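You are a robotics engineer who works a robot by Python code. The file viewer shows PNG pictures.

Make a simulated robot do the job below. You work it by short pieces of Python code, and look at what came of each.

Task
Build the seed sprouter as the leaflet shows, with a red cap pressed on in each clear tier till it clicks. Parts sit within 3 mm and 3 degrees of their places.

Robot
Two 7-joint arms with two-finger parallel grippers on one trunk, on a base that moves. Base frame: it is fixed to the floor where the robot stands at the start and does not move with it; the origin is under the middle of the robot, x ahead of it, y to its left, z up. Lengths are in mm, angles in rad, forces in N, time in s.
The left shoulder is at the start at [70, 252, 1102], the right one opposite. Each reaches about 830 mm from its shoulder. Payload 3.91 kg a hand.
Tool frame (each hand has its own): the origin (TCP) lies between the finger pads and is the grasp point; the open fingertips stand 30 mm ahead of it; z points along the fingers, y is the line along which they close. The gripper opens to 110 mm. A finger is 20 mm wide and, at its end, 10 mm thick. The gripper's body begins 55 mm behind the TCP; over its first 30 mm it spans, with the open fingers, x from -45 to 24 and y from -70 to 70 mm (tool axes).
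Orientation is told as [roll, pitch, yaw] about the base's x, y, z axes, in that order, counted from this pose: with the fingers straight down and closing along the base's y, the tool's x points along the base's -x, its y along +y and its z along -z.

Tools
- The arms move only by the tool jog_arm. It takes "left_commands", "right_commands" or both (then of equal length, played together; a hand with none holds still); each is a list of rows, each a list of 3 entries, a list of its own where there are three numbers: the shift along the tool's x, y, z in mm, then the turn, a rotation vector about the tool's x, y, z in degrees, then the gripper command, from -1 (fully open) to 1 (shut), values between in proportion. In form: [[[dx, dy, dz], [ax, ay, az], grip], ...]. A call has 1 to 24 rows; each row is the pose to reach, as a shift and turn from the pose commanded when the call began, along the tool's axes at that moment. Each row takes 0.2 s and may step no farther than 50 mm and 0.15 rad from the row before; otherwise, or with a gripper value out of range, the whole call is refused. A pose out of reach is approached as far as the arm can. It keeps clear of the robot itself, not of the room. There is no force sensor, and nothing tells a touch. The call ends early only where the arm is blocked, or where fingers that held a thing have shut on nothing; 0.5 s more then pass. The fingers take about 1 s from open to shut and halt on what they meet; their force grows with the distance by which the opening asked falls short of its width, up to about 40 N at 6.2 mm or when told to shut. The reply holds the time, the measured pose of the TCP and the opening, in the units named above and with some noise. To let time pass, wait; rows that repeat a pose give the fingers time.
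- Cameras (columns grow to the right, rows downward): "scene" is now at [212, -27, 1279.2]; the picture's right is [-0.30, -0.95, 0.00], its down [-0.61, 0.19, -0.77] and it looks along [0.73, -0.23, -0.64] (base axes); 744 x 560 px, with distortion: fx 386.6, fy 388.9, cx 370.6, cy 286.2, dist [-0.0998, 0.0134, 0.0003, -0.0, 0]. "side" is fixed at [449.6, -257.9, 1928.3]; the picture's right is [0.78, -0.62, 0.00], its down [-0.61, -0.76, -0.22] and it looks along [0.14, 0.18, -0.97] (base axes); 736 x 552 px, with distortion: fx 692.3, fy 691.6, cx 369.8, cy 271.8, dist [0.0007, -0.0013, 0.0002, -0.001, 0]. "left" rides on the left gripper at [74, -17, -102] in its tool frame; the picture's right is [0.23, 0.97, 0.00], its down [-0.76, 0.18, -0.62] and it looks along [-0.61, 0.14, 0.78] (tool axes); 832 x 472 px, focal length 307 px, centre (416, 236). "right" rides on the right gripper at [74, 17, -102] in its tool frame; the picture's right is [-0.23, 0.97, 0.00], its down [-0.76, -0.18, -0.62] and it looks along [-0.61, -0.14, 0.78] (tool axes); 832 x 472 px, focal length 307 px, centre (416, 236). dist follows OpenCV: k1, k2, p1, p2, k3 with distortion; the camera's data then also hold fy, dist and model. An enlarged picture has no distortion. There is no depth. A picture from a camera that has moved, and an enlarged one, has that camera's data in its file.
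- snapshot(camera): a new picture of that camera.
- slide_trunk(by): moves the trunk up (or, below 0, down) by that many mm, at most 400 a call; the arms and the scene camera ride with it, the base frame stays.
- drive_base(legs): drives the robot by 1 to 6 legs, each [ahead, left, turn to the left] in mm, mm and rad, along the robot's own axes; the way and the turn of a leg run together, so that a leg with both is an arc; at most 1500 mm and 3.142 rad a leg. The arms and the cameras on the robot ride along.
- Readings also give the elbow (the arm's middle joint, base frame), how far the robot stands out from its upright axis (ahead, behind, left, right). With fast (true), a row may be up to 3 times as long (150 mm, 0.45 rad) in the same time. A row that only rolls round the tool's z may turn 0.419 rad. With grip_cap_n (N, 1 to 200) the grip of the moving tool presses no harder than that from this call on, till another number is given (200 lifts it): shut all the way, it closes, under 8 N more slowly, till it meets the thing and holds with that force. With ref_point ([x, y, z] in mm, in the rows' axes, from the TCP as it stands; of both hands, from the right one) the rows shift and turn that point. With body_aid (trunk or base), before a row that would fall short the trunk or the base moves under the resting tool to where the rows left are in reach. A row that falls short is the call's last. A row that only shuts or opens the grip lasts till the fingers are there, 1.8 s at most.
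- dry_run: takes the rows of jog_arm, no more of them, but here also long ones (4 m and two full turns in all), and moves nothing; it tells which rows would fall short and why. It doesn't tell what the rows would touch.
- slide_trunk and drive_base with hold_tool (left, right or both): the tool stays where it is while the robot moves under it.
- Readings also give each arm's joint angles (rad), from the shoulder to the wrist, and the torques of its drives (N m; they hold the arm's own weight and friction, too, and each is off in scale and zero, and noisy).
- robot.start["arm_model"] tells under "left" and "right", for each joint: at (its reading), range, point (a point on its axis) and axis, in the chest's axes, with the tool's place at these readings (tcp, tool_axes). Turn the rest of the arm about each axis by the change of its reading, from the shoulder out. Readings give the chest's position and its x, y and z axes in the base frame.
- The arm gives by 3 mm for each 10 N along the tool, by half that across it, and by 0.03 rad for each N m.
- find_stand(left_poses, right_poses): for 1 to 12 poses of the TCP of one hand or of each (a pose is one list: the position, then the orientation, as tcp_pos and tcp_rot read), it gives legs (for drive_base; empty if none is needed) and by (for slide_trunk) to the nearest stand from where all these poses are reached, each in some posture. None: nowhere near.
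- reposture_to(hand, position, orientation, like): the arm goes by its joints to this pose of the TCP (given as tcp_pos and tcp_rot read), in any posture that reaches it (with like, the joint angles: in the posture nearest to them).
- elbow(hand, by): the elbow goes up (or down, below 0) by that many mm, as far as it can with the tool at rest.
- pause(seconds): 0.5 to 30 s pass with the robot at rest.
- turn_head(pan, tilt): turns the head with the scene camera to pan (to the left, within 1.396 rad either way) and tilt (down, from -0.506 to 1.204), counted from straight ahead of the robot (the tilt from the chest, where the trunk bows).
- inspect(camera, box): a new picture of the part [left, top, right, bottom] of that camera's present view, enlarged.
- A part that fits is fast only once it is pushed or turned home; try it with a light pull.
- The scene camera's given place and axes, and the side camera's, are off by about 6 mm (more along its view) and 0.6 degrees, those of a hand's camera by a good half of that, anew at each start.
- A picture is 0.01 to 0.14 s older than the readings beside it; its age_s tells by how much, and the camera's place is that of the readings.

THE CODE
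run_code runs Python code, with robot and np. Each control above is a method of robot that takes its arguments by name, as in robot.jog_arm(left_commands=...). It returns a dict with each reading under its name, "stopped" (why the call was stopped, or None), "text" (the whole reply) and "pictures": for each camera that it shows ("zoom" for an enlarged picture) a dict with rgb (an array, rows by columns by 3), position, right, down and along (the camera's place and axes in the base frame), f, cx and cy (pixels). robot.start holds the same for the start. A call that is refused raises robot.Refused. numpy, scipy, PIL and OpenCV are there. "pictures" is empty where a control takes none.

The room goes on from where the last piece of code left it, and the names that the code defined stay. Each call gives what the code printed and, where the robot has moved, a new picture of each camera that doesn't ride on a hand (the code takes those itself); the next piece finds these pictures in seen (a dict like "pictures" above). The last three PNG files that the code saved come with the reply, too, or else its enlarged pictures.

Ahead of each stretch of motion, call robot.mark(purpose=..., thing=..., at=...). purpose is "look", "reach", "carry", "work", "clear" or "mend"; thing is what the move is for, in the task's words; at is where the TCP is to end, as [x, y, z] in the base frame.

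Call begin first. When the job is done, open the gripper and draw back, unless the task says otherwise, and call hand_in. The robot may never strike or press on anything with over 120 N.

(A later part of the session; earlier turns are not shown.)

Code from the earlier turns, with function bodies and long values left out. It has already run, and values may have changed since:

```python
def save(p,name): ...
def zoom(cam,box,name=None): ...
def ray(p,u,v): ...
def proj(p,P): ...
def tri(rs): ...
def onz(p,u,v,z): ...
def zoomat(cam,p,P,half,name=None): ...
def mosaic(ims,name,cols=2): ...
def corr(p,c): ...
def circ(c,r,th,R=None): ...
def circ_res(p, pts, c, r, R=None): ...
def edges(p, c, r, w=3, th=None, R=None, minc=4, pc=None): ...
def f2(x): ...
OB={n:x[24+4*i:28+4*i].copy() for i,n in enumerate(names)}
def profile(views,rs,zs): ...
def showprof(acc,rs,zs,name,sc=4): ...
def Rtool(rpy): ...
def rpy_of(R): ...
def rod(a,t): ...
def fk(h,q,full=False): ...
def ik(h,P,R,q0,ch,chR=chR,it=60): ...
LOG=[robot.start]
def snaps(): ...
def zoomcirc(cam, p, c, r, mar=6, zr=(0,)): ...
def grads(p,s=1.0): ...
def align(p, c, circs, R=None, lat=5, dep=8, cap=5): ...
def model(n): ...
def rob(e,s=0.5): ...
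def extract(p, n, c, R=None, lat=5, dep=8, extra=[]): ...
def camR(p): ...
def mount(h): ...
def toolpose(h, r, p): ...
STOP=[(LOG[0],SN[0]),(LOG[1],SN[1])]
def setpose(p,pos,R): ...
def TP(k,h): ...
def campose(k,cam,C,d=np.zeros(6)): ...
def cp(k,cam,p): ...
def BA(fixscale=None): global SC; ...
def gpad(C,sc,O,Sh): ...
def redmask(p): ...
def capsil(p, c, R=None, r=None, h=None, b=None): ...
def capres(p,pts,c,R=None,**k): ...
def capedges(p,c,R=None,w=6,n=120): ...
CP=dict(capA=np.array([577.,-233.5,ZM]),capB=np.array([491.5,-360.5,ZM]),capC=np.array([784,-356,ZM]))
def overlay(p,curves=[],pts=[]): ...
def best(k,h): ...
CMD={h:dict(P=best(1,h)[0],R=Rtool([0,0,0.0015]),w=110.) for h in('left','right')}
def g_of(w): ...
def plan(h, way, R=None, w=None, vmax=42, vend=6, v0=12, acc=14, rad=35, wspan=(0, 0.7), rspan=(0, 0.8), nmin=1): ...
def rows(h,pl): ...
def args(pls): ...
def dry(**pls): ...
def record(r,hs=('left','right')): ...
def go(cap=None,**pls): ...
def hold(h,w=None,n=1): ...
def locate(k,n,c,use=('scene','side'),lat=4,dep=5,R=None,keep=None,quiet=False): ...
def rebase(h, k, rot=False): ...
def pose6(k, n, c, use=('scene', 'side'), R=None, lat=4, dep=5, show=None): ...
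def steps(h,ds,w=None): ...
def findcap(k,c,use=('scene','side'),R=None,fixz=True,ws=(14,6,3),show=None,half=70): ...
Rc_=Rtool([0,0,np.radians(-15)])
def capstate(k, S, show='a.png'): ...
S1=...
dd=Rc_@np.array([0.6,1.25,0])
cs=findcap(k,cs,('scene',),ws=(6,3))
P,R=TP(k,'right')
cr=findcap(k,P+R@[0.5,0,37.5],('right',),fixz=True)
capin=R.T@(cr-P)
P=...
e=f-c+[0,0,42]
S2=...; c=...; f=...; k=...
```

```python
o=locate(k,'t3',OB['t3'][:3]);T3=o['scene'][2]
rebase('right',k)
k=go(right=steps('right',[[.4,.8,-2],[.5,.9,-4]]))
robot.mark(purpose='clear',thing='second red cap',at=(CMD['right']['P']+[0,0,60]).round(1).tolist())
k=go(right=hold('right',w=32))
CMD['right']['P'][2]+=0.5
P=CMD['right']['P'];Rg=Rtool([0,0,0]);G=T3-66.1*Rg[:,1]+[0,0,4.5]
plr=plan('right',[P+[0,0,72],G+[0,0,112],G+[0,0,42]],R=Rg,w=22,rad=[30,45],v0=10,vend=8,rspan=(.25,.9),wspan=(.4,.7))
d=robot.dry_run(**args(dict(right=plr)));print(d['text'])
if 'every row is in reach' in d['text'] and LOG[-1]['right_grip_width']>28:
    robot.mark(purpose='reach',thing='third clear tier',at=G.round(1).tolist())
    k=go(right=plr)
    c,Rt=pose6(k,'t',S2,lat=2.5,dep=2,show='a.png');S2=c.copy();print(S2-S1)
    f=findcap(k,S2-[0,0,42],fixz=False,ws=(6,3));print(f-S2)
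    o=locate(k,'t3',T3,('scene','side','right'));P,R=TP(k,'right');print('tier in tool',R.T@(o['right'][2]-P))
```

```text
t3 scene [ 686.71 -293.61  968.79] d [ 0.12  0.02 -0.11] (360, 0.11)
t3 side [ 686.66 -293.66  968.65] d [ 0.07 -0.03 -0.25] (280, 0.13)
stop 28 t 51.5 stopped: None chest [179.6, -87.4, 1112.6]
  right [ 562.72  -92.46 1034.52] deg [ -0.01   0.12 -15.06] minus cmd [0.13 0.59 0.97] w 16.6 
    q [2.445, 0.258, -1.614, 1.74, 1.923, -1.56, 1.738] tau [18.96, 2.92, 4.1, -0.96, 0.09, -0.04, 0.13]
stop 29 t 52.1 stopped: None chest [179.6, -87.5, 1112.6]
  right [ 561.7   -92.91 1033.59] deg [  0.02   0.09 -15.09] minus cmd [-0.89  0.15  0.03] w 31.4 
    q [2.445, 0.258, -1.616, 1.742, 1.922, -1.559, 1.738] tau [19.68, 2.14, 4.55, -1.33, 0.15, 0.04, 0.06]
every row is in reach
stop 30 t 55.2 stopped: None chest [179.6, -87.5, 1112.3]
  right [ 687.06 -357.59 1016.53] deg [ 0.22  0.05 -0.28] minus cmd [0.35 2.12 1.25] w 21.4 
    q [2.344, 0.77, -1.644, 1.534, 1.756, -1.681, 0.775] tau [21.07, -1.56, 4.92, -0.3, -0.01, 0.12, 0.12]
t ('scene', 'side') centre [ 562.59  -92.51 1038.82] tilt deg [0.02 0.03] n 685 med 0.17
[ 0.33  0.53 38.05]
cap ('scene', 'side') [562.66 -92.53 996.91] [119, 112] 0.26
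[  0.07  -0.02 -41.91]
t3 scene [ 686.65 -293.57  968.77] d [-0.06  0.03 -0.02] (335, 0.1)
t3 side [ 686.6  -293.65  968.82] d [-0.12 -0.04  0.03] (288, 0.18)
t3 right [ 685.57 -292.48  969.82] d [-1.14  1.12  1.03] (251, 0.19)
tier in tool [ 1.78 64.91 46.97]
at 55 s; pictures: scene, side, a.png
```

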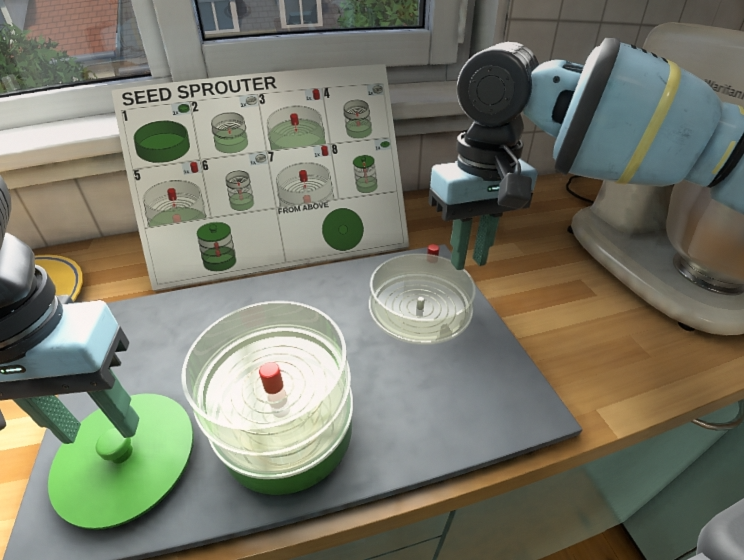

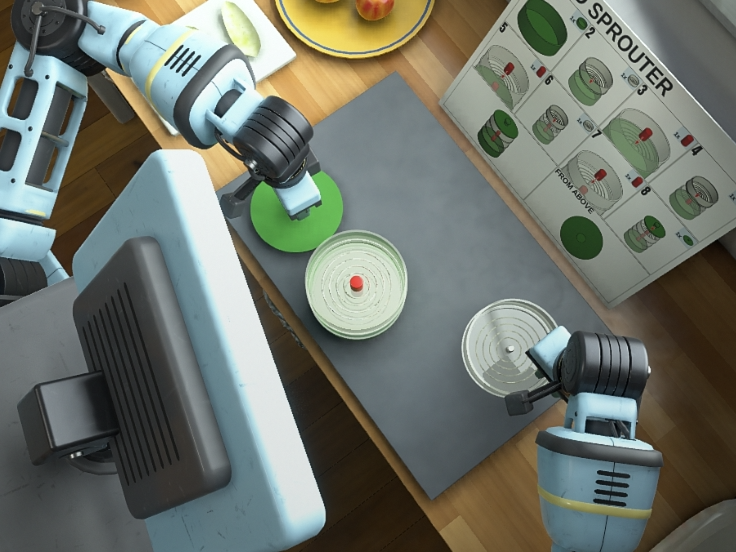

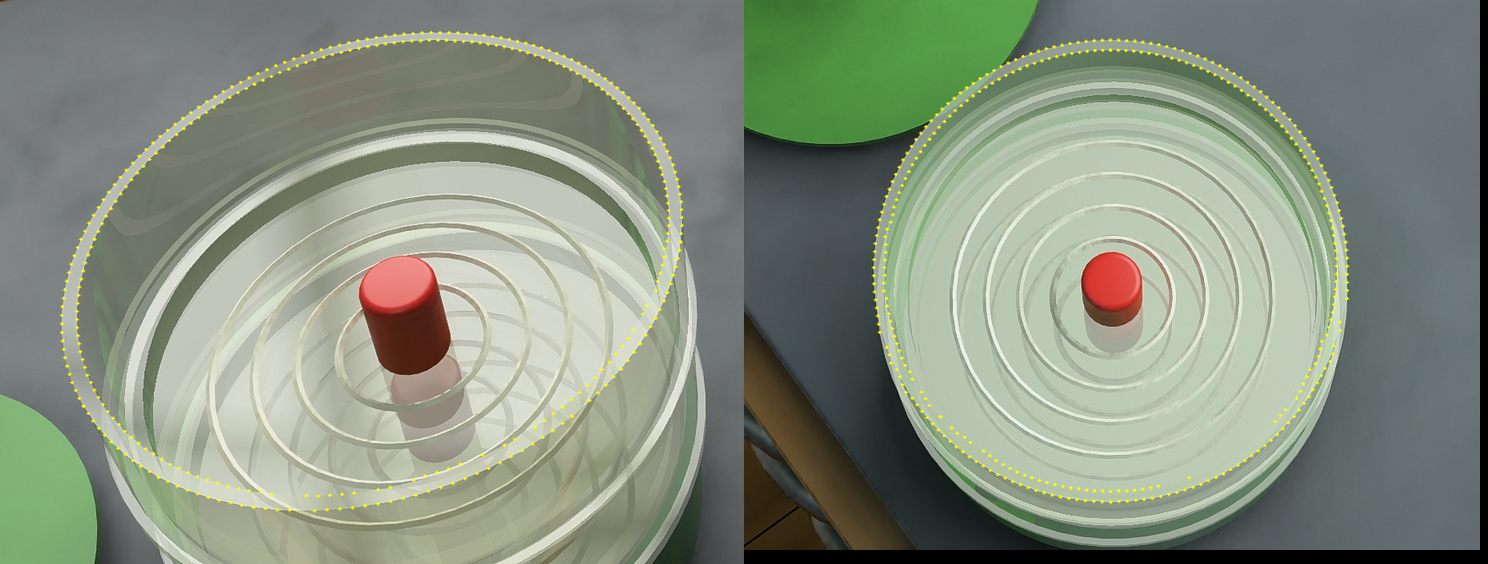

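```python
CMD['right']['P']=TP(k,'right')[0]-(o['right'][2]-o['scene'][2])
k=go(right=plan('right',[G],v0=8,vmax=16,vend=5))
o=locate(k,'t3',T3,('scene','right'));P,R=TP(k,'right');ti=R.T@(o['right'][2]-P);print('tier in tool',ti)
if np.linalg.norm(ti-[0,66.1,4.5])<3:
    k=go(right=hold('right',w=0))
    c,Rt=pose6(k,'t',T3)
    c2,Rt2=pose6(k,'t',c,('right',));P,R=TP(k,'right');inh=R.T@(c2-P);print(inh)
    if 1<LOG[-1]['right_grip_width']<5 and np.linalg.norm(inh-[0,66,4.5])<6:
        CMD['right']['P']=c-CMD['right']['R']@inh
        Rq=Rtool([0,0,np.radians(14)]);T=S2+[0,0,38+8+7]-Rq@inh;P=CMD['right']['P']
        plr=plan('right',[[P[0],P[1],T[2]+20],T+[0,0,20],T],R=Rq,rad=[65,22],v0=8,vmax=38,vend=5,rspan=(.15,.85))
        d=robot.dry_run(**args(dict(right=plr)));print(d['text'])
        if 'every row is in reach' in d['text']:
            robot.mark(purpose='carry',thing='third clear tier onto the second',at=(T-[0,0,15]).round(1).tolist())
            k=go(right=plr)
            c,Rt=pose6(k,'t',S2+[0,0,53],show='a.png')
            c2,Rt2=pose6(k,'t',c,('right',),R=Rt)
            o=locate(k,'t',S2,('scene',),lat=2,dep=2)
            print('spigot foot minus rim centre',c+Rt@[0,0,-46]-S2)
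```

```text
stop 31 t 56.2 stopped: None chest [179.7, -87.5, 1112.3]
  right [ 685.68 -361.26  973.41] deg [0.17 0.1  0.13] minus cmd [-1.03 -1.56  0.12] w 21.4 
    q [2.271, 0.796, -1.658, 1.58, 1.702, -1.613, 0.78] tau [20.88, -2.24, 4.85, -0.23, -0.01, 0.12, 0.07]
t3 scene [ 686.41 -293.62  968.93] d [-0.3  -0.01  0.14] (331, 0.12)
t3 right [ 686.65 -293.02  969.51] d [-0.06  0.59  0.72] (196, 0.21)
tier in tool [-1.12 68.23  4.11]
stop 32 t 57.0 stopped: None chest [179.6, -87.4, 1112.3]
  right [ 685.74 -361.14  973.42] deg [0.08 0.03 0.13] minus cmd [-0.97 -1.44  0.13] w 1.9 
    q [2.269, 0.796, -1.658, 1.58, 1.7, -1.613, 0.78] tau [21.93, -1.94, 4.6, 0.3, 0.03, -0.03, 0.09]
t ('scene', 'side') centre [ 686.71 -295.53  968.87] tilt deg [0.05 0.01] n 636 med 0.14
t ('right',) centre [ 686.81 -295.09  969.59] tilt deg [0.02 0.05] n 178 med 0.21
[-1.21 66.05  3.92]
every row is in reach
stop 33 t 60.0 stopped: None chest [179.8, -87.5, 1112.1]
  right [ 577.11 -154.47 1095.98] deg [ 0.27  0.2  14.1 ] minus cmd [-0.28  2.42  0.23] w 1.9 
    q [2.503, 0.41, -1.527, 1.728, 1.988, -1.71, 1.112] tau [19.54, 0.07, 5.11, -1.21, 0.18, 0.22, 0.08]
t ('scene', 'side') centre [ 562.16  -91.23 1092.39] tilt deg [0.06 0.17] n 577 med 0.21
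t ('right',) centre [ 562.26  -90.03 1092.33] tilt deg [0.21 0.28] n 165 med 0.24
t scene [ 562.57  -92.45 1038.91] d [-0.01  0.06  0.09] (338, 0.12)
spigot foot minus rim centre [-0.57  1.33  7.57]
at 60 s; pictures: scene, side, a.png
```

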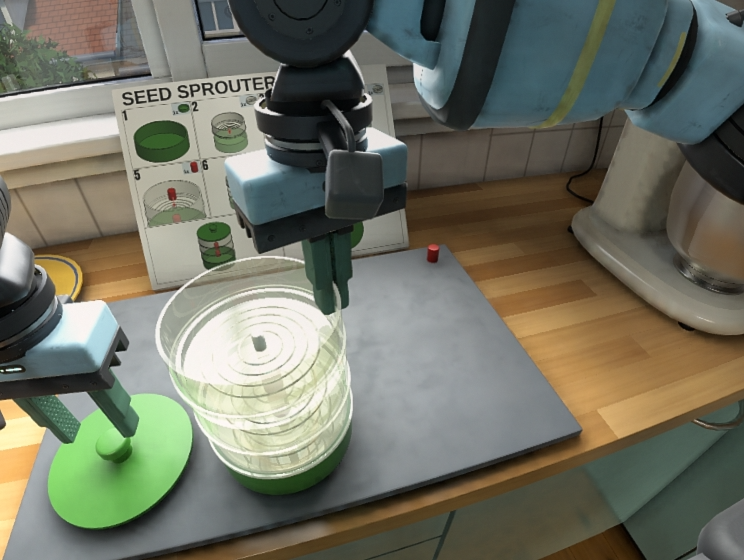

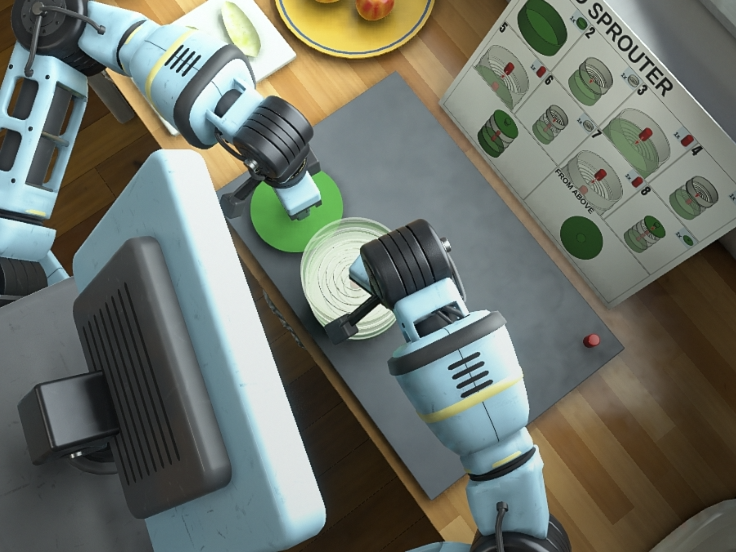

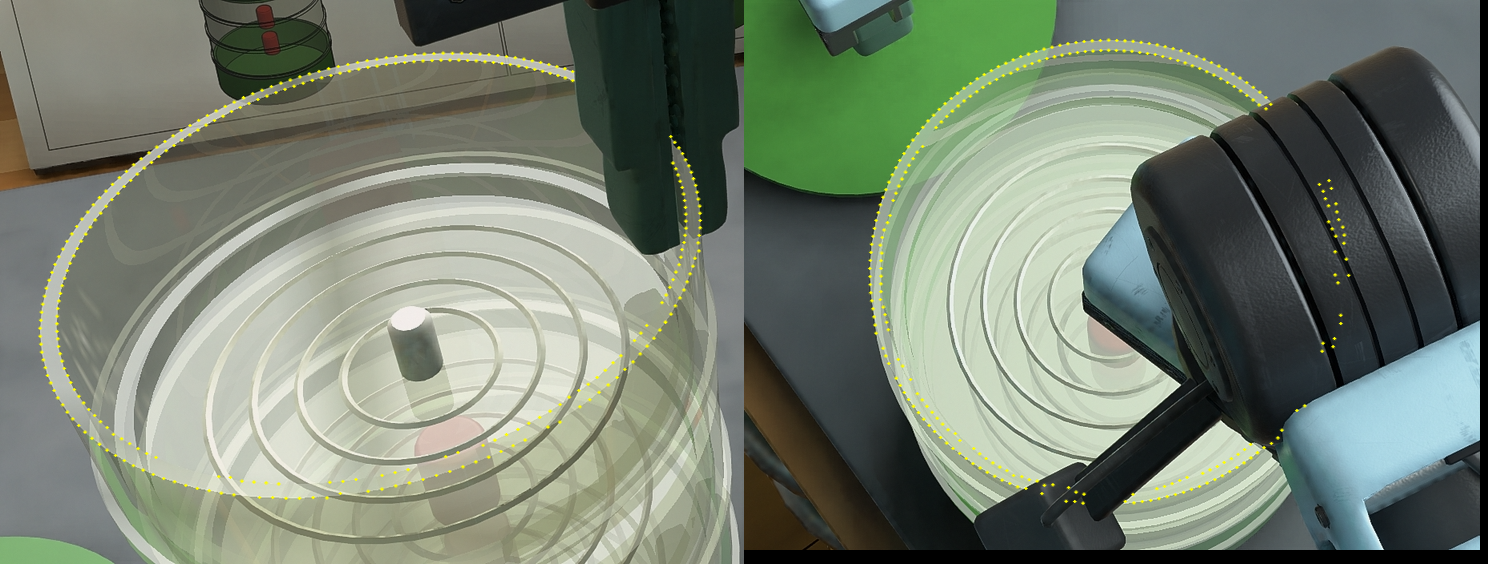

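```python
k=go(right=steps('right',[[.1,-1.25,-d] for d in(3,7,11,14.2,16.3)]))
c,Rt=pose6(k,'t',S2+[0,0,38],lat=2.5,dep=3,show='a.png');print(c-S2);S3=c.copy()
cc=findcap(k,CP['capC'])
```

```text
stop 34 t 61.3 stopped: None chest [179.6, -87.5, 1112.1]
  right [ 577.47 -157.09 1080.73] deg [ 0.27  0.13 14.13] minus cmd [-0.02  1.05  1.28] w 1.9 
    q [2.477, 0.421, -1.538, 1.754, 1.96, -1.688, 1.117] tau [19.21, 1.3, 4.39, -1.75, 0.12, -0.03, 0.03]
t ('scene', 'side') centre [ 562.95  -92.57 1077.09] tilt deg [0.13 0.13] n 574 med 0.16
[ 0.36 -0.06 38.26]
cap ('scene', 'side') [ 788.13 -358.15  922.79] [120, 120] 0.24
at 61 s; pictures: scene, side, a.png
```

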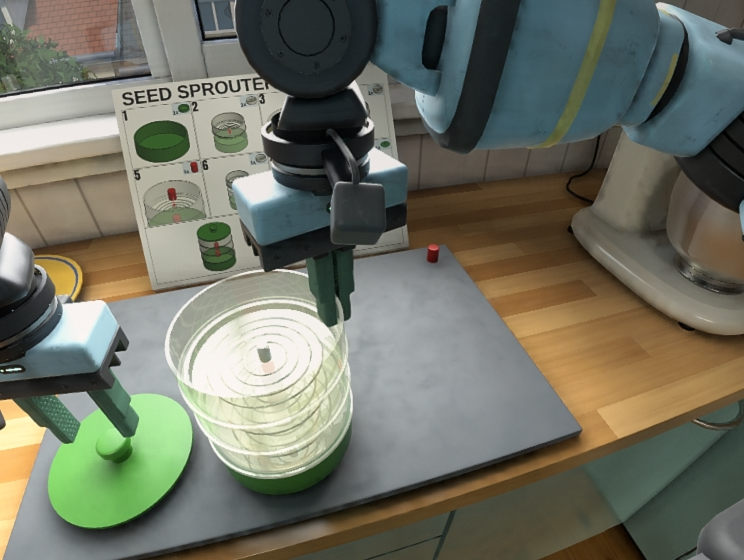

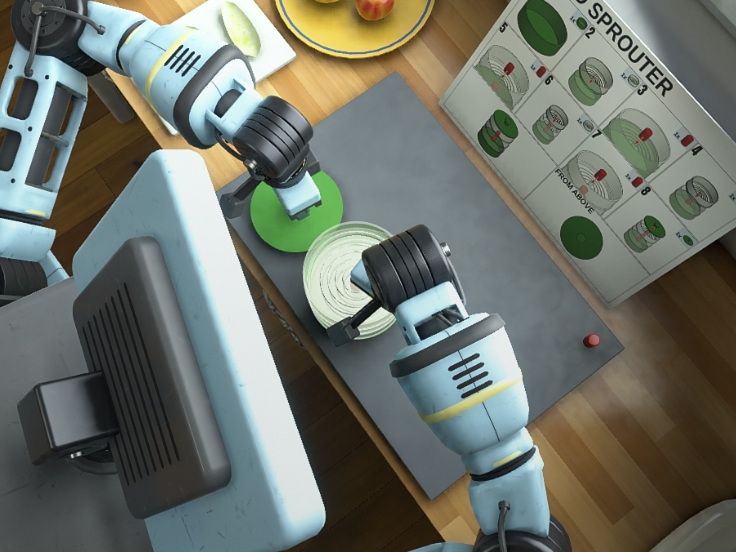

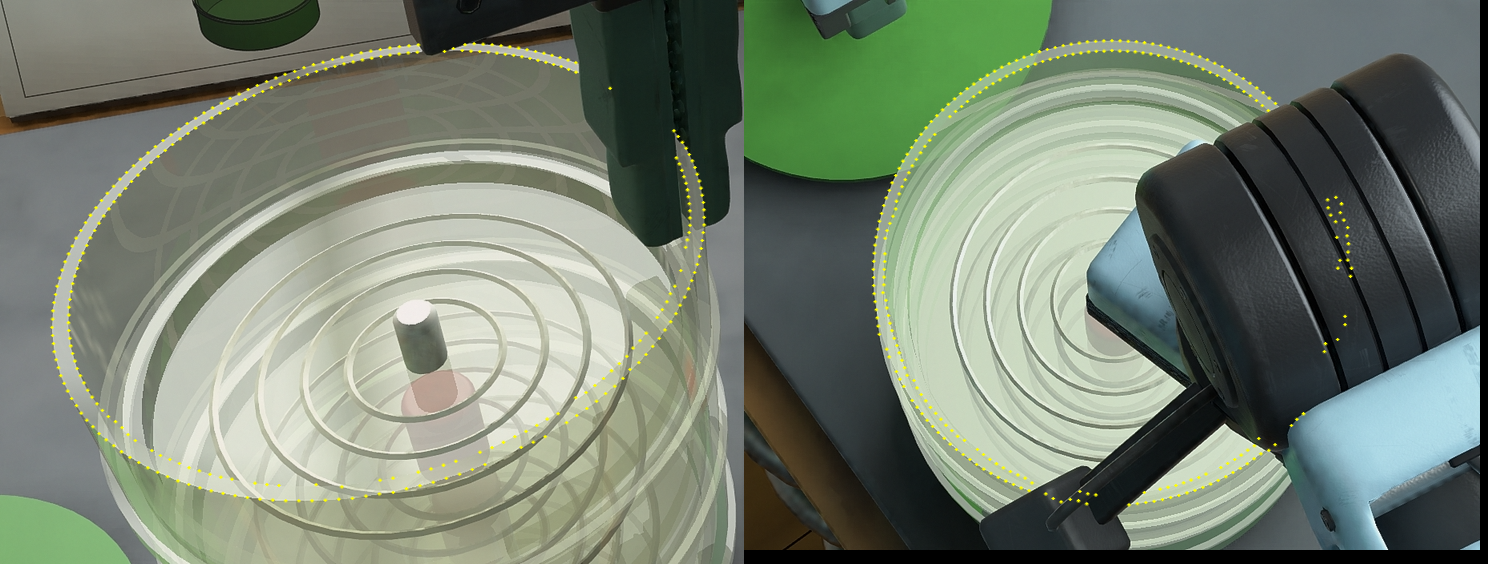

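```python
CMD['right']['P']=c-CMD['right']['R']@inh-[0,0,0.6]
robot.mark(purpose='clear',thing='third clear tier',at=(CMD['right']['P']+[0,0,50]).round(1).tolist())
k=go(right=hold('right',w=22))
P=CMD['right']['P'];GC=np.array([cc[0],cc[1],960.1]);Rg=Rtool([0,0,np.radians(-5)])
plr=plan('right',[P+[0,0,58],GC+[0,0,110],GC+[0,0,32]],R=Rg,w=34,rad=[26,45],v0=10,vend=8,rspan=(.25,.9),wspan=(.4,.7))
d=robot.dry_run(**args(dict(right=plr+[(GC,Rg,34)])));print(d['text'])
if 'every row is in reach' in d['text'] and LOG[-1]['right_grip_width']>18:
    robot.mark(purpose='reach',thing='third red cap',at=GC.round(1).tolist())
    k=go(right=plr)
    c,Rt=pose6(k,'t',S3,lat=2.5,dep=2);S3=c.copy();print(S3-S2)
    cs=findcap(k,cc,('scene',));cr=findcap(k,cc,('right',),show='a.png',fixz=False)
    P,R=TP(k,'right');print('cap foot in tool',R.T@(cr-P))
```

```text
stop 35 t 61.9 stopped: None chest [179.8, -87.5, 1112.1]
  right [ 578.1  -156.76 1079.85] deg [ 0.22  0.11 14.22] minus cmd [ 0.35  0.19 -0.56] w 22.0 
    q [2.475, 0.421, -1.539, 1.756, 1.958, -1.688, 1.117] tau [19.49, 1.36, 4.68, -1.37, 0.23, 0.07, 0.06]
every row is in reach
stop 36 t 64.9 stopped: None chest [179.7, -87.5, 1112.5]
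  right [ 787.47 -358.41  991.46] deg [ 0.09 -0.12 -4.99] minus cmd [-0.66 -0.26 -0.64] w 33.9 
    q [2.267, 0.489, -1.681, 0.958, 1.714, -1.641, 0.553] tau [25.0, -0.18, 3.66, 0.06, -0.01, 0.13, 0.13]
t ('scene', 'side') centre [ 562.9   -92.41 1076.82] tilt deg [ 0.02 -0.02] n 690 med 0.22
[ 0.31  0.1  38.  ]
cap ('scene',) [ 788.16 -358.12  922.79] [120] 0.24
cap ('right',) [ 787.87 -357.34  923.27] [110] 0.25
cap foot in tool [-0.17  0.99 68.2 ]
at 65 s; pictures: scene, side, a.png
```

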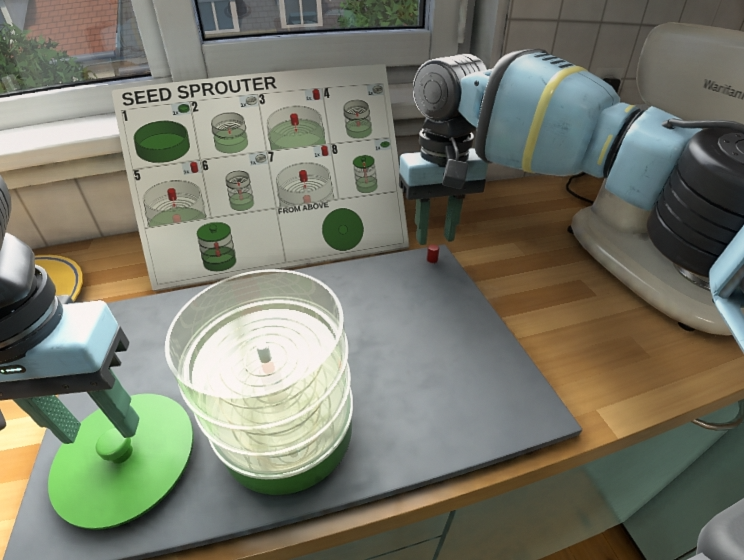

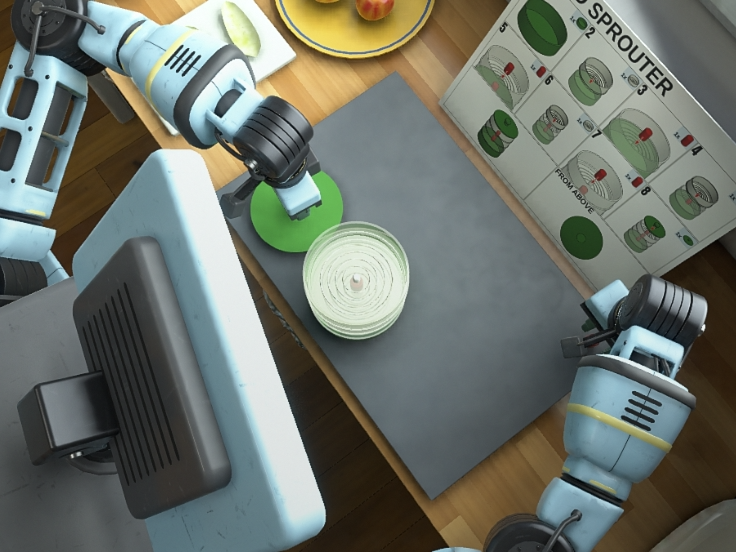

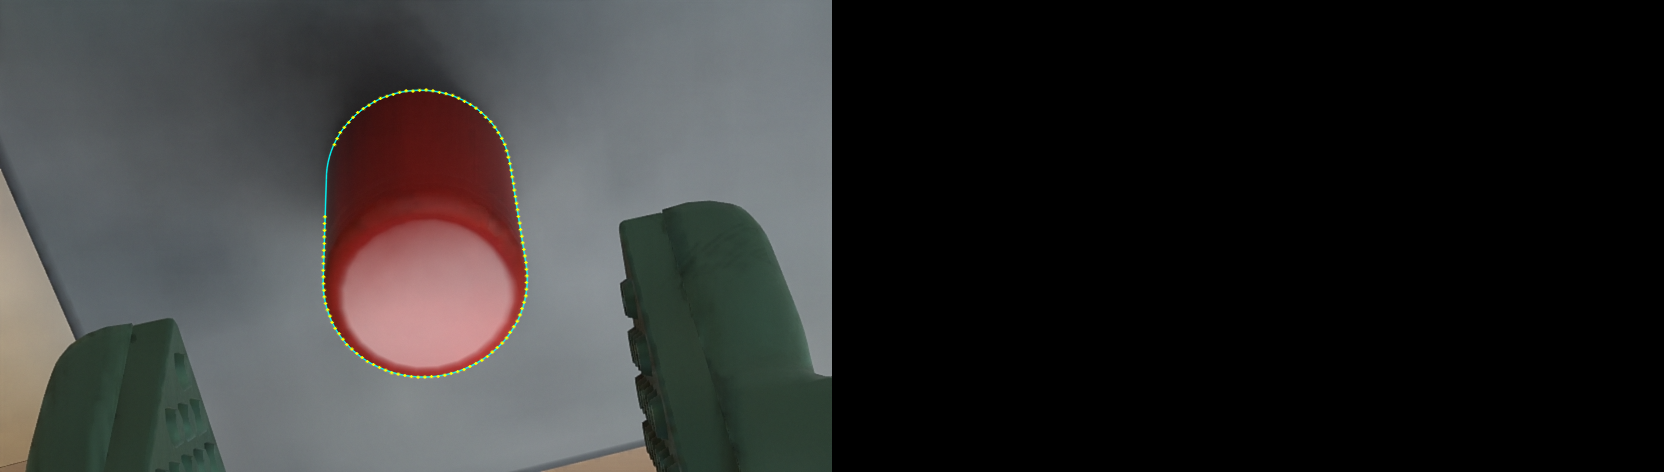

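```python
CMD['right']['P']=P-(cr-cs)
k=go(right=plan('right',[GC],v0=7,vmax=13,vend=4))
cs=findcap(k,cc,('scene',));cr=findcap(k,cc,('right',),fixz=False);P,R=TP(k,'right');ci=R.T@(cr-P);print('cap foot in tool',ci)
if np.linalg.norm(ci-[0,0,37.4])<2.2:
    k=go(right=hold('right',w=0))
    cs=findcap(k,cs,('scene',),ws=(6,3));P,R=TP(k,'right');cr=findcap(k,P+R@[ci[0],0,ci[2]],('right',),fixz=True);capin=R.T@(cr-P);print(capin)
    if 15<LOG[-1]['right_grip_width']<19:
        CMD['right']['P']=np.array([cs[0],cs[1],922.8])-CMD['right']['R']@capin
        P=CMD['right']['P'];T=S3+[0,0,-26+4.5]-Rc_@capin+[0,-0.8,0];zt=S3[2]+37.5+26
        plr=plan('right',[[P[0]-12,P[1]+12,zt],[T[0],T[1],zt],T],R=Rc_,rad=[150,35],v0=8,vmax=42,vend=5,rspan=(.15,.8))
        d=robot.dry_run(**args(dict(right=plr)));print(d['text'])
        if 'every row is in reach' in d['text']:
            robot.mark(purpose='carry',thing='third red cap onto the stub of the third tier',at=(T-[0,0,20.5]).round(1).tolist())
            k=go(right=plr)
            c,f=capstate(k,S3)
```

```text
stop 37 t 65.9 stopped: None chest [179.8, -87.5, 1112.5]
  right [ 788.5  -356.03  959.7 ] deg [ 0.07 -0.1  -4.98] minus cmd [ 0.38  2.13 -0.4 ] w 33.9 
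    q [2.215, 0.492, -1.679, 0.97, 1.689, -1.593, 0.562] tau [25.87, 0.28, 3.86, 0.3, 0.04, 0.1, 0.1]
cap ('scene',) [ 788.18 -358.16  922.79] [120] 0.26
cap ('right',) [ 787.23 -356.85  922.85] [96] 0.25
cap foot in tool [ 1.25 -0.98 36.85]
stop 38 t 66.4 stopped: None chest [179.6, -87.5, 1112.5]
  right [ 788.68 -358.09  960.08] deg [ 0.05 -0.13 -4.97] minus cmd [ 0.56  0.06 -0.02] w 16.3 
    q [2.215, 0.494, -1.679, 0.972, 1.689, -1.593, 0.562] tau [25.87, -1.19, 3.59, 0.13, 0.11, 0.01, 0.07]
cap ('scene',) [ 788.3  -357.77  922.79] [76] 0.24
cap ('right',) [ 787.66 -357.96  923.23] [64] 0.22
[ 1.12  0.01 36.84]
every row is in reach
stop 39 t 69.9 stopped: None chest [179.7, -87.5, 1112.3]
  right [ 562.83  -93.38 1092.2 ] deg [ -0.14   0.11 -14.98] minus cmd [-1.15  0.13  0.03] w 16.3 
    q [2.527, 0.244, -1.552, 1.653, 2.011, -1.658, 1.695] tau [19.92, 2.39, 4.38, -1.63, 0.24, 0.05, 0.11]
t ('scene', 'side') centre [ 562.92  -92.46 1076.92] tilt deg [0.01 0.01] n 483 med 0.18
t right [ 562.32  -92.46 1077.04] d [-0.59 -0.    0.11] (285, 0.17)
TCP [ 563.42  -93.38 1092.08] minus cmd [-0.56  0.13 -0.08] | foot by grip, from floor centre [-0.67 -0.68 20.32]
cap ('right', 'scene') [ 562.22  -93.13 1055.47] [62, 62] 0.33
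foot seen, from floor centre [-0.7  -0.66 20.55] in tool [ 1.15  0.02 36.61] | tier moved [ 0.02 -0.05  0.1 ]
at 70 s; pictures: scene, side, a.png
```

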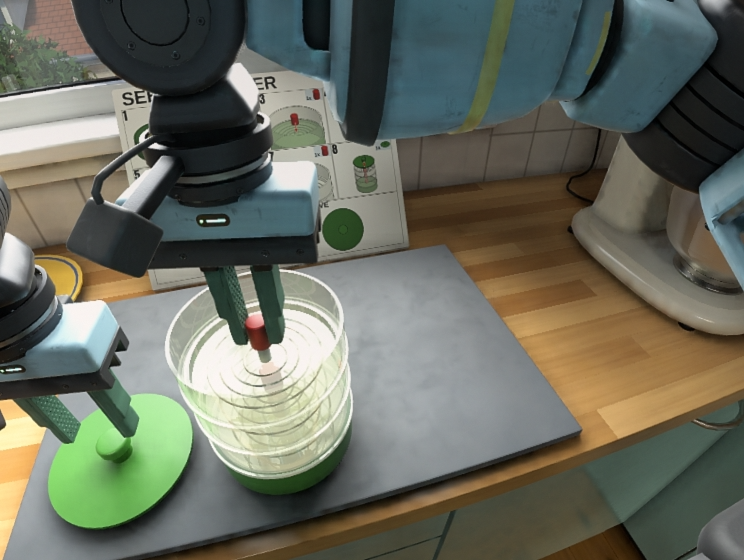

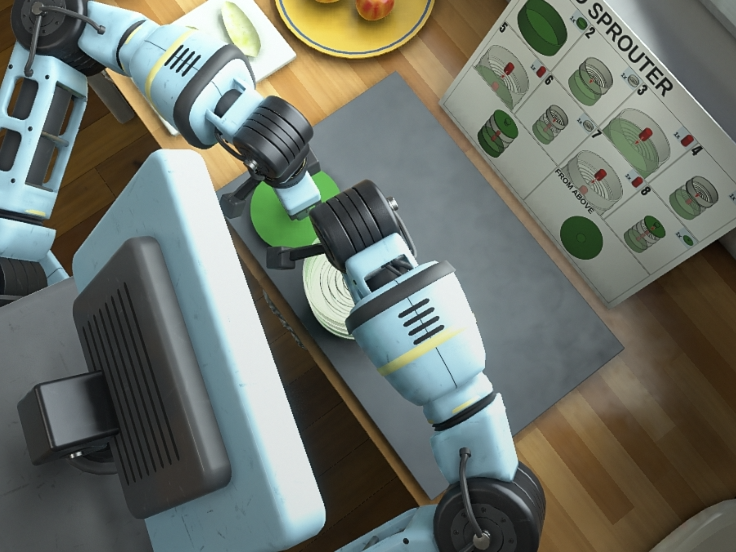

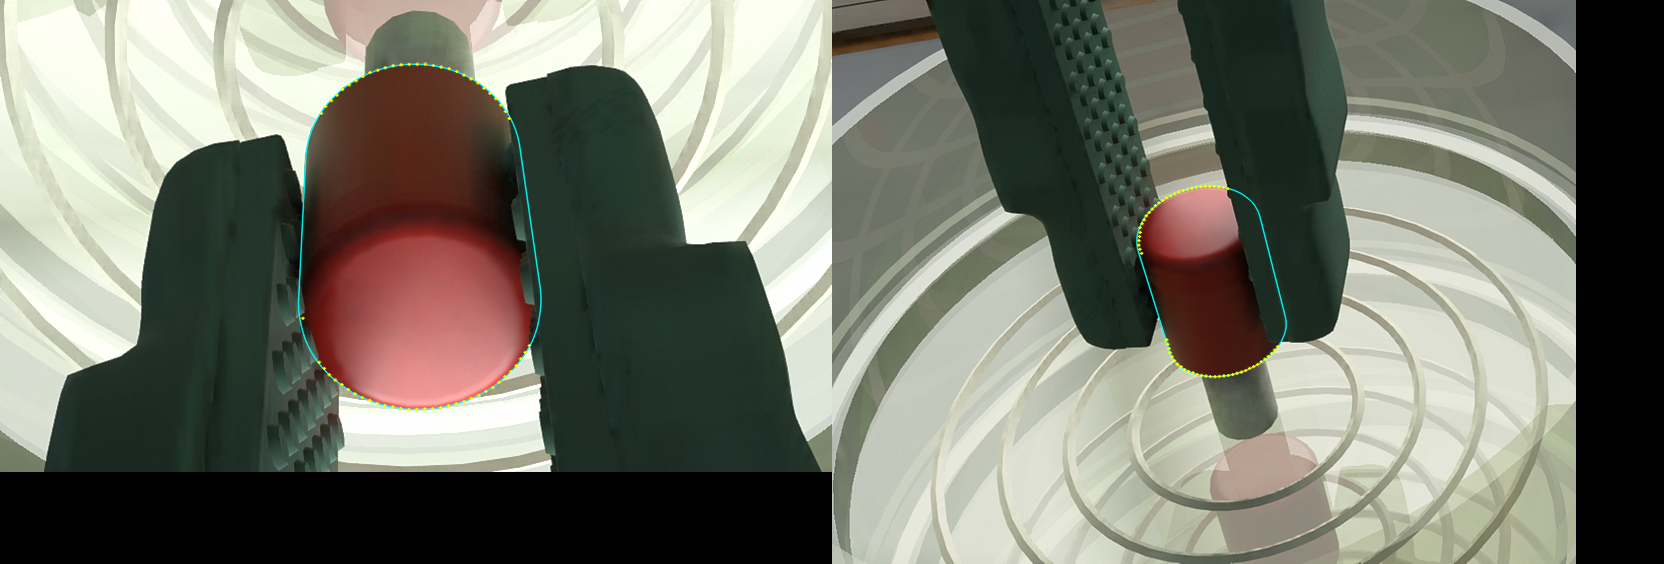

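```python
k=go(right=steps('right',[[.45,.45,-1],[.65,.65,-3]]))
c,f=capstate(k,S3);e=f-c+[0,0,42]
if np.linalg.norm(e[:2])<0.8:
    robot.mark(purpose='work',thing='third red cap: press on till it clicks',at=(best(k,'right')[0]-[0,0,e[2]]).round(1).tolist())
    ds=np.r_[np.linspace(2.5,e[2],6),e[2]+2]
    k=go(right=steps('right',[[-.6*e[0]-.3*min(1,d/17),-.6*e[1],-d] for d in ds]))
    c,f=capstate(k,S3);e=f-c+[0,0,42]
    if e[2]<3 and np.linalg.norm(e[:2])<0.7:
        S3=c.copy()
        k=go(right=steps('right',[[0,0,d] for d in(-2.5,-4.5,-4.5,-1.5,2.5,5)]))
        c,f=capstate(k,S3+[0,0,2]);print('tier lifted by',c[2]-S3[2],c-S2)
```

```text
stop 40 t 70.8 stopped: None chest [179.6, -87.5, 1112.3]
  right [ 563.4   -91.82 1089.26] deg [ -0.16   0.17 -15.05] minus cmd [-1.23  1.03  0.1 ] w 16.3 
    q [2.522, 0.243, -1.555, 1.655, 2.007, -1.655, 1.698] tau [19.53, 2.12, 4.26, -1.62, 0.01, 0.1, 0.08]
t ('scene', 'side') centre [ 562.92  -92.48 1076.93] tilt deg [0.   0.02] n 480 med 0.16
t right [ 562.98  -91.94 1076.87] d [ 0.06  0.53 -0.06] (281, 0.16)
TCP [ 563.33  -92.36 1089.32] minus cmd [-1.29  0.5   0.16] | foot by grip, from floor centre [-0.79  0.34 17.55]
cap ('right', 'scene') [ 562.11  -92.12 1052.69] [63, 58] 0.32
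foot seen, from floor centre [-0.8   0.35 17.76] in tool [ 1.13  0.01 36.64] | tier moved [ 0.01 -0.07  0.11]
at 71 s; pictures: scene, side, a.png
```

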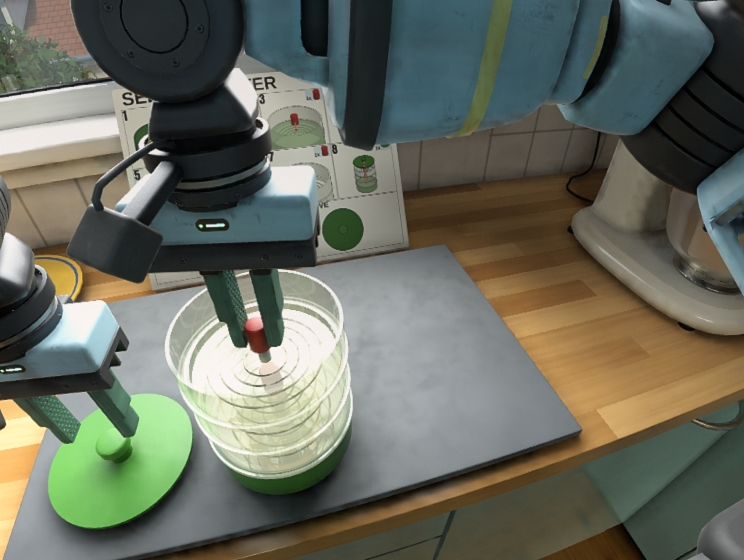

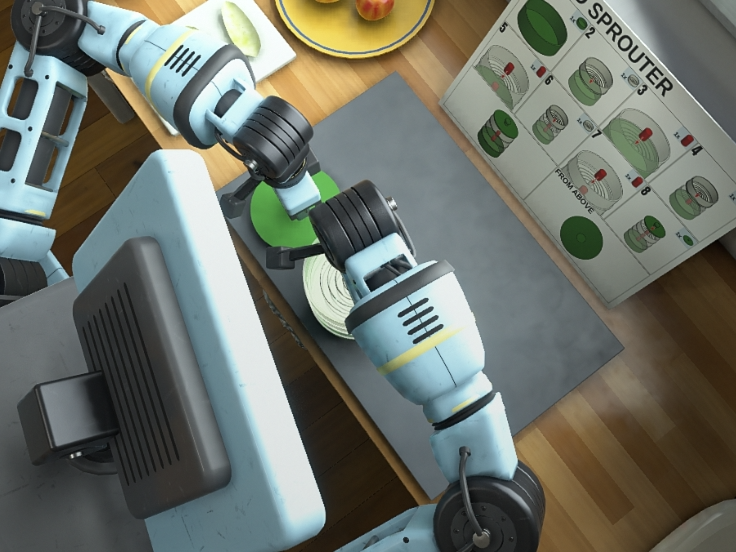

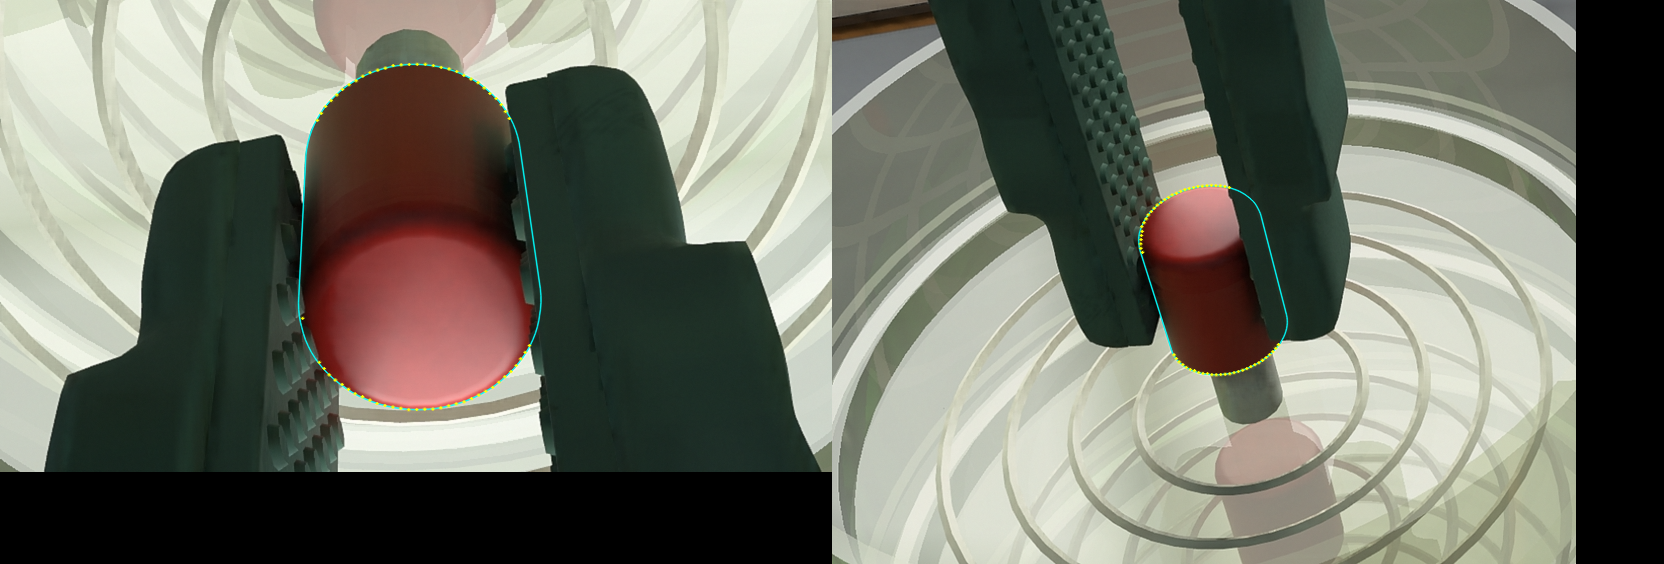

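```python
robot.mark(purpose='work',thing='third red cap: press on till it clicks',at=(best(k,'right')[0]-[0,0,e[2]]).round(1).tolist())
ds=np.r_[1,np.linspace(3.5,e[2],6),e[2]+2]
k=go(right=steps('right',[[.6,-.25,-d] for d in ds]))
c,f=capstate(k,S3);e=f-c+[0,0,42]
if e[2]<3 and np.linalg.norm(e[:2])<0.7:
    S3=c.copy()
    k=go(right=steps('right',[[0,0,d] for d in(-2.5,-4.5,-4.5,-1.5,2.5,5)]))
    c,f=capstate(k,S3+[0,0,2]);print('tier lifted by',c[2]-S3[2],c-S2)
```

```text
stop 41 t 72.7 stopped: None chest [179.4, -87.5, 1112.3]
  right [ 563.53  -93.26 1072.76] deg [  0.03  -0.02 -14.98] minus cmd [-1.7  -0.16  3.35] w 16.3 
    q [2.494, 0.25, -1.569, 1.686, 1.974, -1.625, 1.71] tau [17.58, 1.99, 3.65, -0.97, 0.09, 0.26, 0.08]
t ('scene', 'side') centre [ 562.87  -92.3  1076.87] tilt deg [-0.01 -0.  ] n 447 med 0.19
t right [ 562.4   -92.93 1078.08] d [-0.47 -0.63  1.21] (244, 0.18)
TCP [ 564.    -92.63 1071.55] minus cmd [-1.23  0.48  2.14] | foot by grip, from floor centre [ 0.07 -0.02 -0.17]
cap ('right', 'scene') [ 563.01  -92.32 1034.79] [48, 55] 0.33
foot seen, from floor centre [ 0.14 -0.02 -0.09] in tool [ 1.05  0.03 36.76] | tier moved [-0.03  0.11  0.05]
stop 42 t 74.5 stopped: None chest [179.7, -87.5, 1112.3]
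  right [ 564.75  -92.95 1073.45] deg [ -0.1    0.1  -14.97] minus cmd [-0.48  0.16 -0.96] w 16.3 
    q [2.496, 0.248, -1.564, 1.681, 1.977, -1.632, 1.71] tau [21.12, 3.11, 4.99, -1.83, 0.14, 0.01, 0.03]
t ('scene', 'side') centre [ 563.11  -92.4  1078.65] tilt deg [-0.1   0.15] n 445 med 0.18
t right [ 563.69  -92.61 1078.78] d [ 0.58 -0.22  0.12] (246, 0.21)
TCP [ 564.17  -92.73 1073.33] minus cmd [-1.06  0.38 -1.08] | foot by grip, from floor centre [-0.1  -0.08 -0.17]
cap ('right', 'scene') [ 563.02  -92.47 1036.66] [38, 61] 0.37
foot seen, from floor centre [-0.09 -0.08  0.01] in tool [ 1.11  0.02 36.67] | tier moved [ 0.25 -0.1  -0.22]
tier lifted by 1.7794412906366688 [ 0.53  0.11 39.83]
at 75 s; pictures: scene, side, a.png
```

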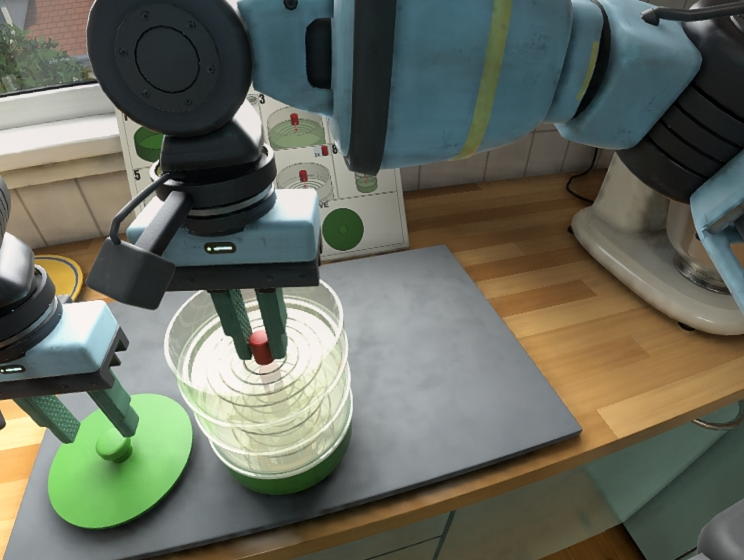

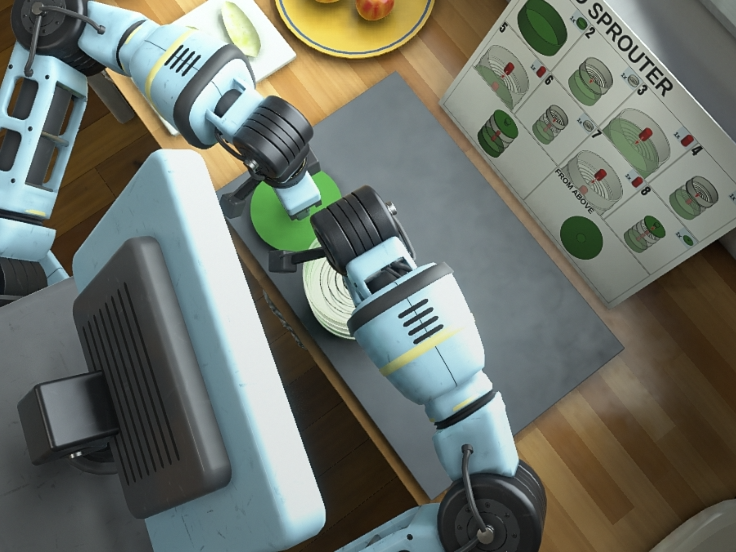

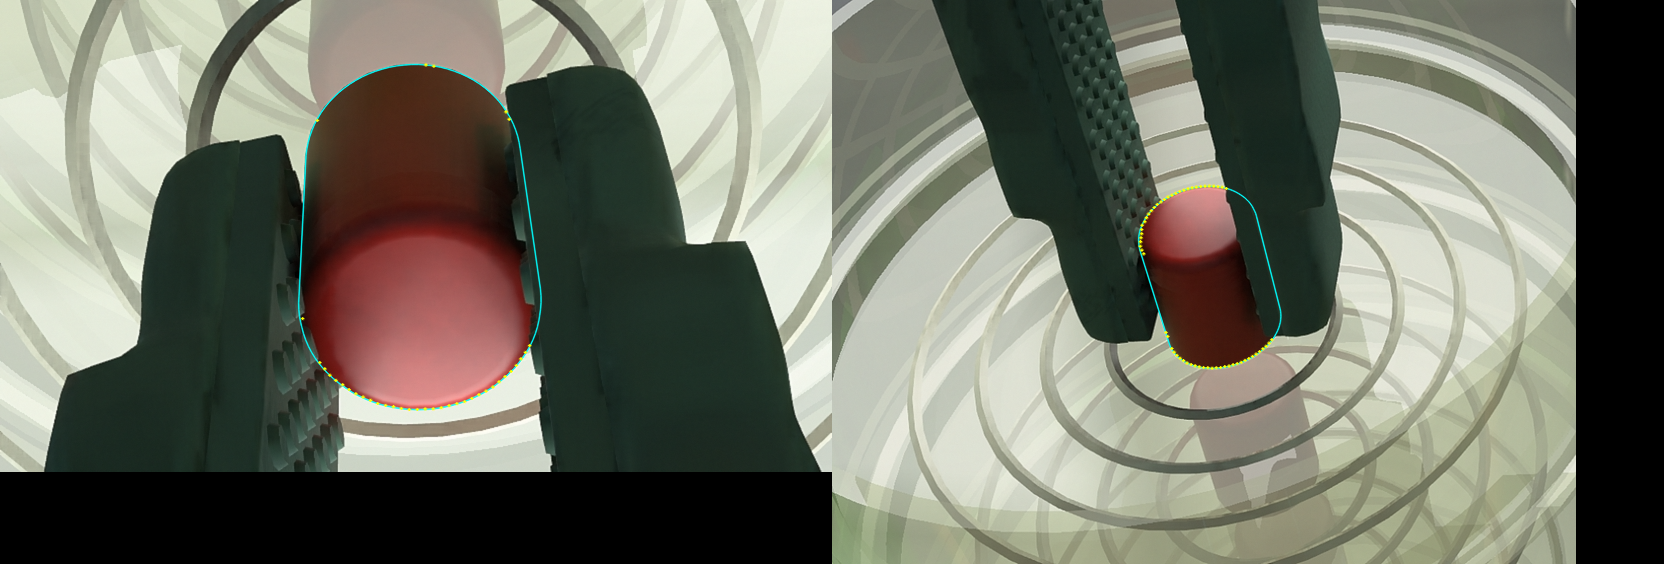

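```python
o=locate(k,'lid',OB['lid'][:3],('scene','left'));LD=o['scene'][2]
CMD['left']['P']=TP(k,'left')[0]-(o['left'][2]-LD);print(CMD['left']['P'])
rebase('right',k)
k=go(right=steps('right',[[-.3,-.1,-2],[-.4,-.1,-3.1]]))
robot.mark(purpose='clear',thing='third red cap',at=[520,-340,1140])
k=go(right=hold('right',w=32))
P=CMD['right']['P'];GL=LD+[0,0,35]
plr=plan('right',[P+[0,0,72],[520,-340,1140]],R=Rtool([0,0,0]),w=110,rad=[30],v0=10,vend=8,rspan=(.3,.95),wspan=(.5,.9))
pll=plan('left',[GL],v0=6,vmax=14,vend=4);pll=hold('left',n=len(plr)-len(pll))+pll
d=robot.dry_run(**args(dict(right=plr,left=pll)));print(d['text'])
if 'every row is in reach' in d['text'] and LOG[-1]['right_grip_width']>28 and np.linalg.norm(o['left'][2]-LD)<3:
    k=go(right=plr,left=pll)
    c,Rt=pose6(k,'t',S3,lat=2.5,dep=2,show='a.png');S3=c.copy();print(S3-S2)
    f=findcap(k,S3-[0,0,42],fixz=False,ws=(6,3));print(f-S3)
    o=locate(k,'lid',LD,('scene','side','left'));P,R=TP(k,'left');print('lid in tool',R.T@(o['left'][2]-P))
    save(STOP[k][1]['left'],'b.png')
```

```text
lid scene [572.82  69.79 934.93] d [-0.09  0.   -0.09] (162, 0.07)
lid left [572.76  69.23 935.51] d [-0.14 -0.56  0.5 ] (152, 0.08)
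[ 571.42   68.58 1008.13]
stop 43 t 75.1 stopped: None chest [179.7, -87.5, 1112.3]
  right [ 562.38  -91.81 1071.78] deg [  0.01   0.03 -14.98] minus cmd [-1.39  1.02  1.55] w 16.3 
    q [2.492, 0.25, -1.566, 1.688, 1.974, -1.628, 1.714] tau [20.55, 2.85, 4.47, -1.41, 0.2, 0.16, 0.1]
stop 44 t 75.6 stopped: None chest [179.6, -87.5, 1112.3]
  right [ 562.3   -91.82 1071.87] deg [  0.02  -0.04 -14.97] minus cmd [-1.47  1.01  1.65] w 32.2 
    q [2.492, 0.25, -1.566, 1.688, 1.974, -1.628, 1.714] tau [19.65, 2.31, 4.64, -1.78, 0.19, 0.01, 0.08]
every row is in reach
stop 45 t 78.1 stopped: None chest [179.3, -88.9, 1111.2]
  right [ 520.62 -340.25 1142.74] deg [ 0.17 -0.11  0.15] minus cmd [ 0.62 -0.25  2.74] w 109.9 
    q [2.578, 0.941, -1.407, 1.998, 2.094, -1.934, 1.182] tau [15.23, -5.13, 3.46, -2.13, 0.09, -0.03, 0.17]
  left [574.62  70.33 972.67] deg [ 0.16 -0.3  -7.89] minus cmd [1.8  0.54 2.74] w 45.3 
    q [2.264, 0.71, -1.592, 2.016, -1.415, 1.599, -1.974] tau [14.13, -0.91, 6.68, 0.83, -0.24, -0.17, 0.26]
t ('scene', 'side') centre [ 562.16  -92.12 1077.  ] tilt deg [0.02 0.03] n 695 med 0.21
[-0.43  0.4  38.17]
cap ('scene', 'side') [ 562.26  -92.09 1035.  ] [120, 120] 0.24
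[  0.1    0.03 -41.99]
lid scene [572.9   69.87 934.99] d [0.07 0.08 0.05] (159, 0.08)
lid side [572.9   69.67 935.43] d [ 0.08 -0.12  0.49] (124, 0.13)
lid left [573.57  70.27 936.56] d [0.74 0.48 1.63] (140, 0.1)
lid in tool [ 1.22 -0.3  36.1 ]
at 78 s; pictures: scene, side, a.png, b.png
```

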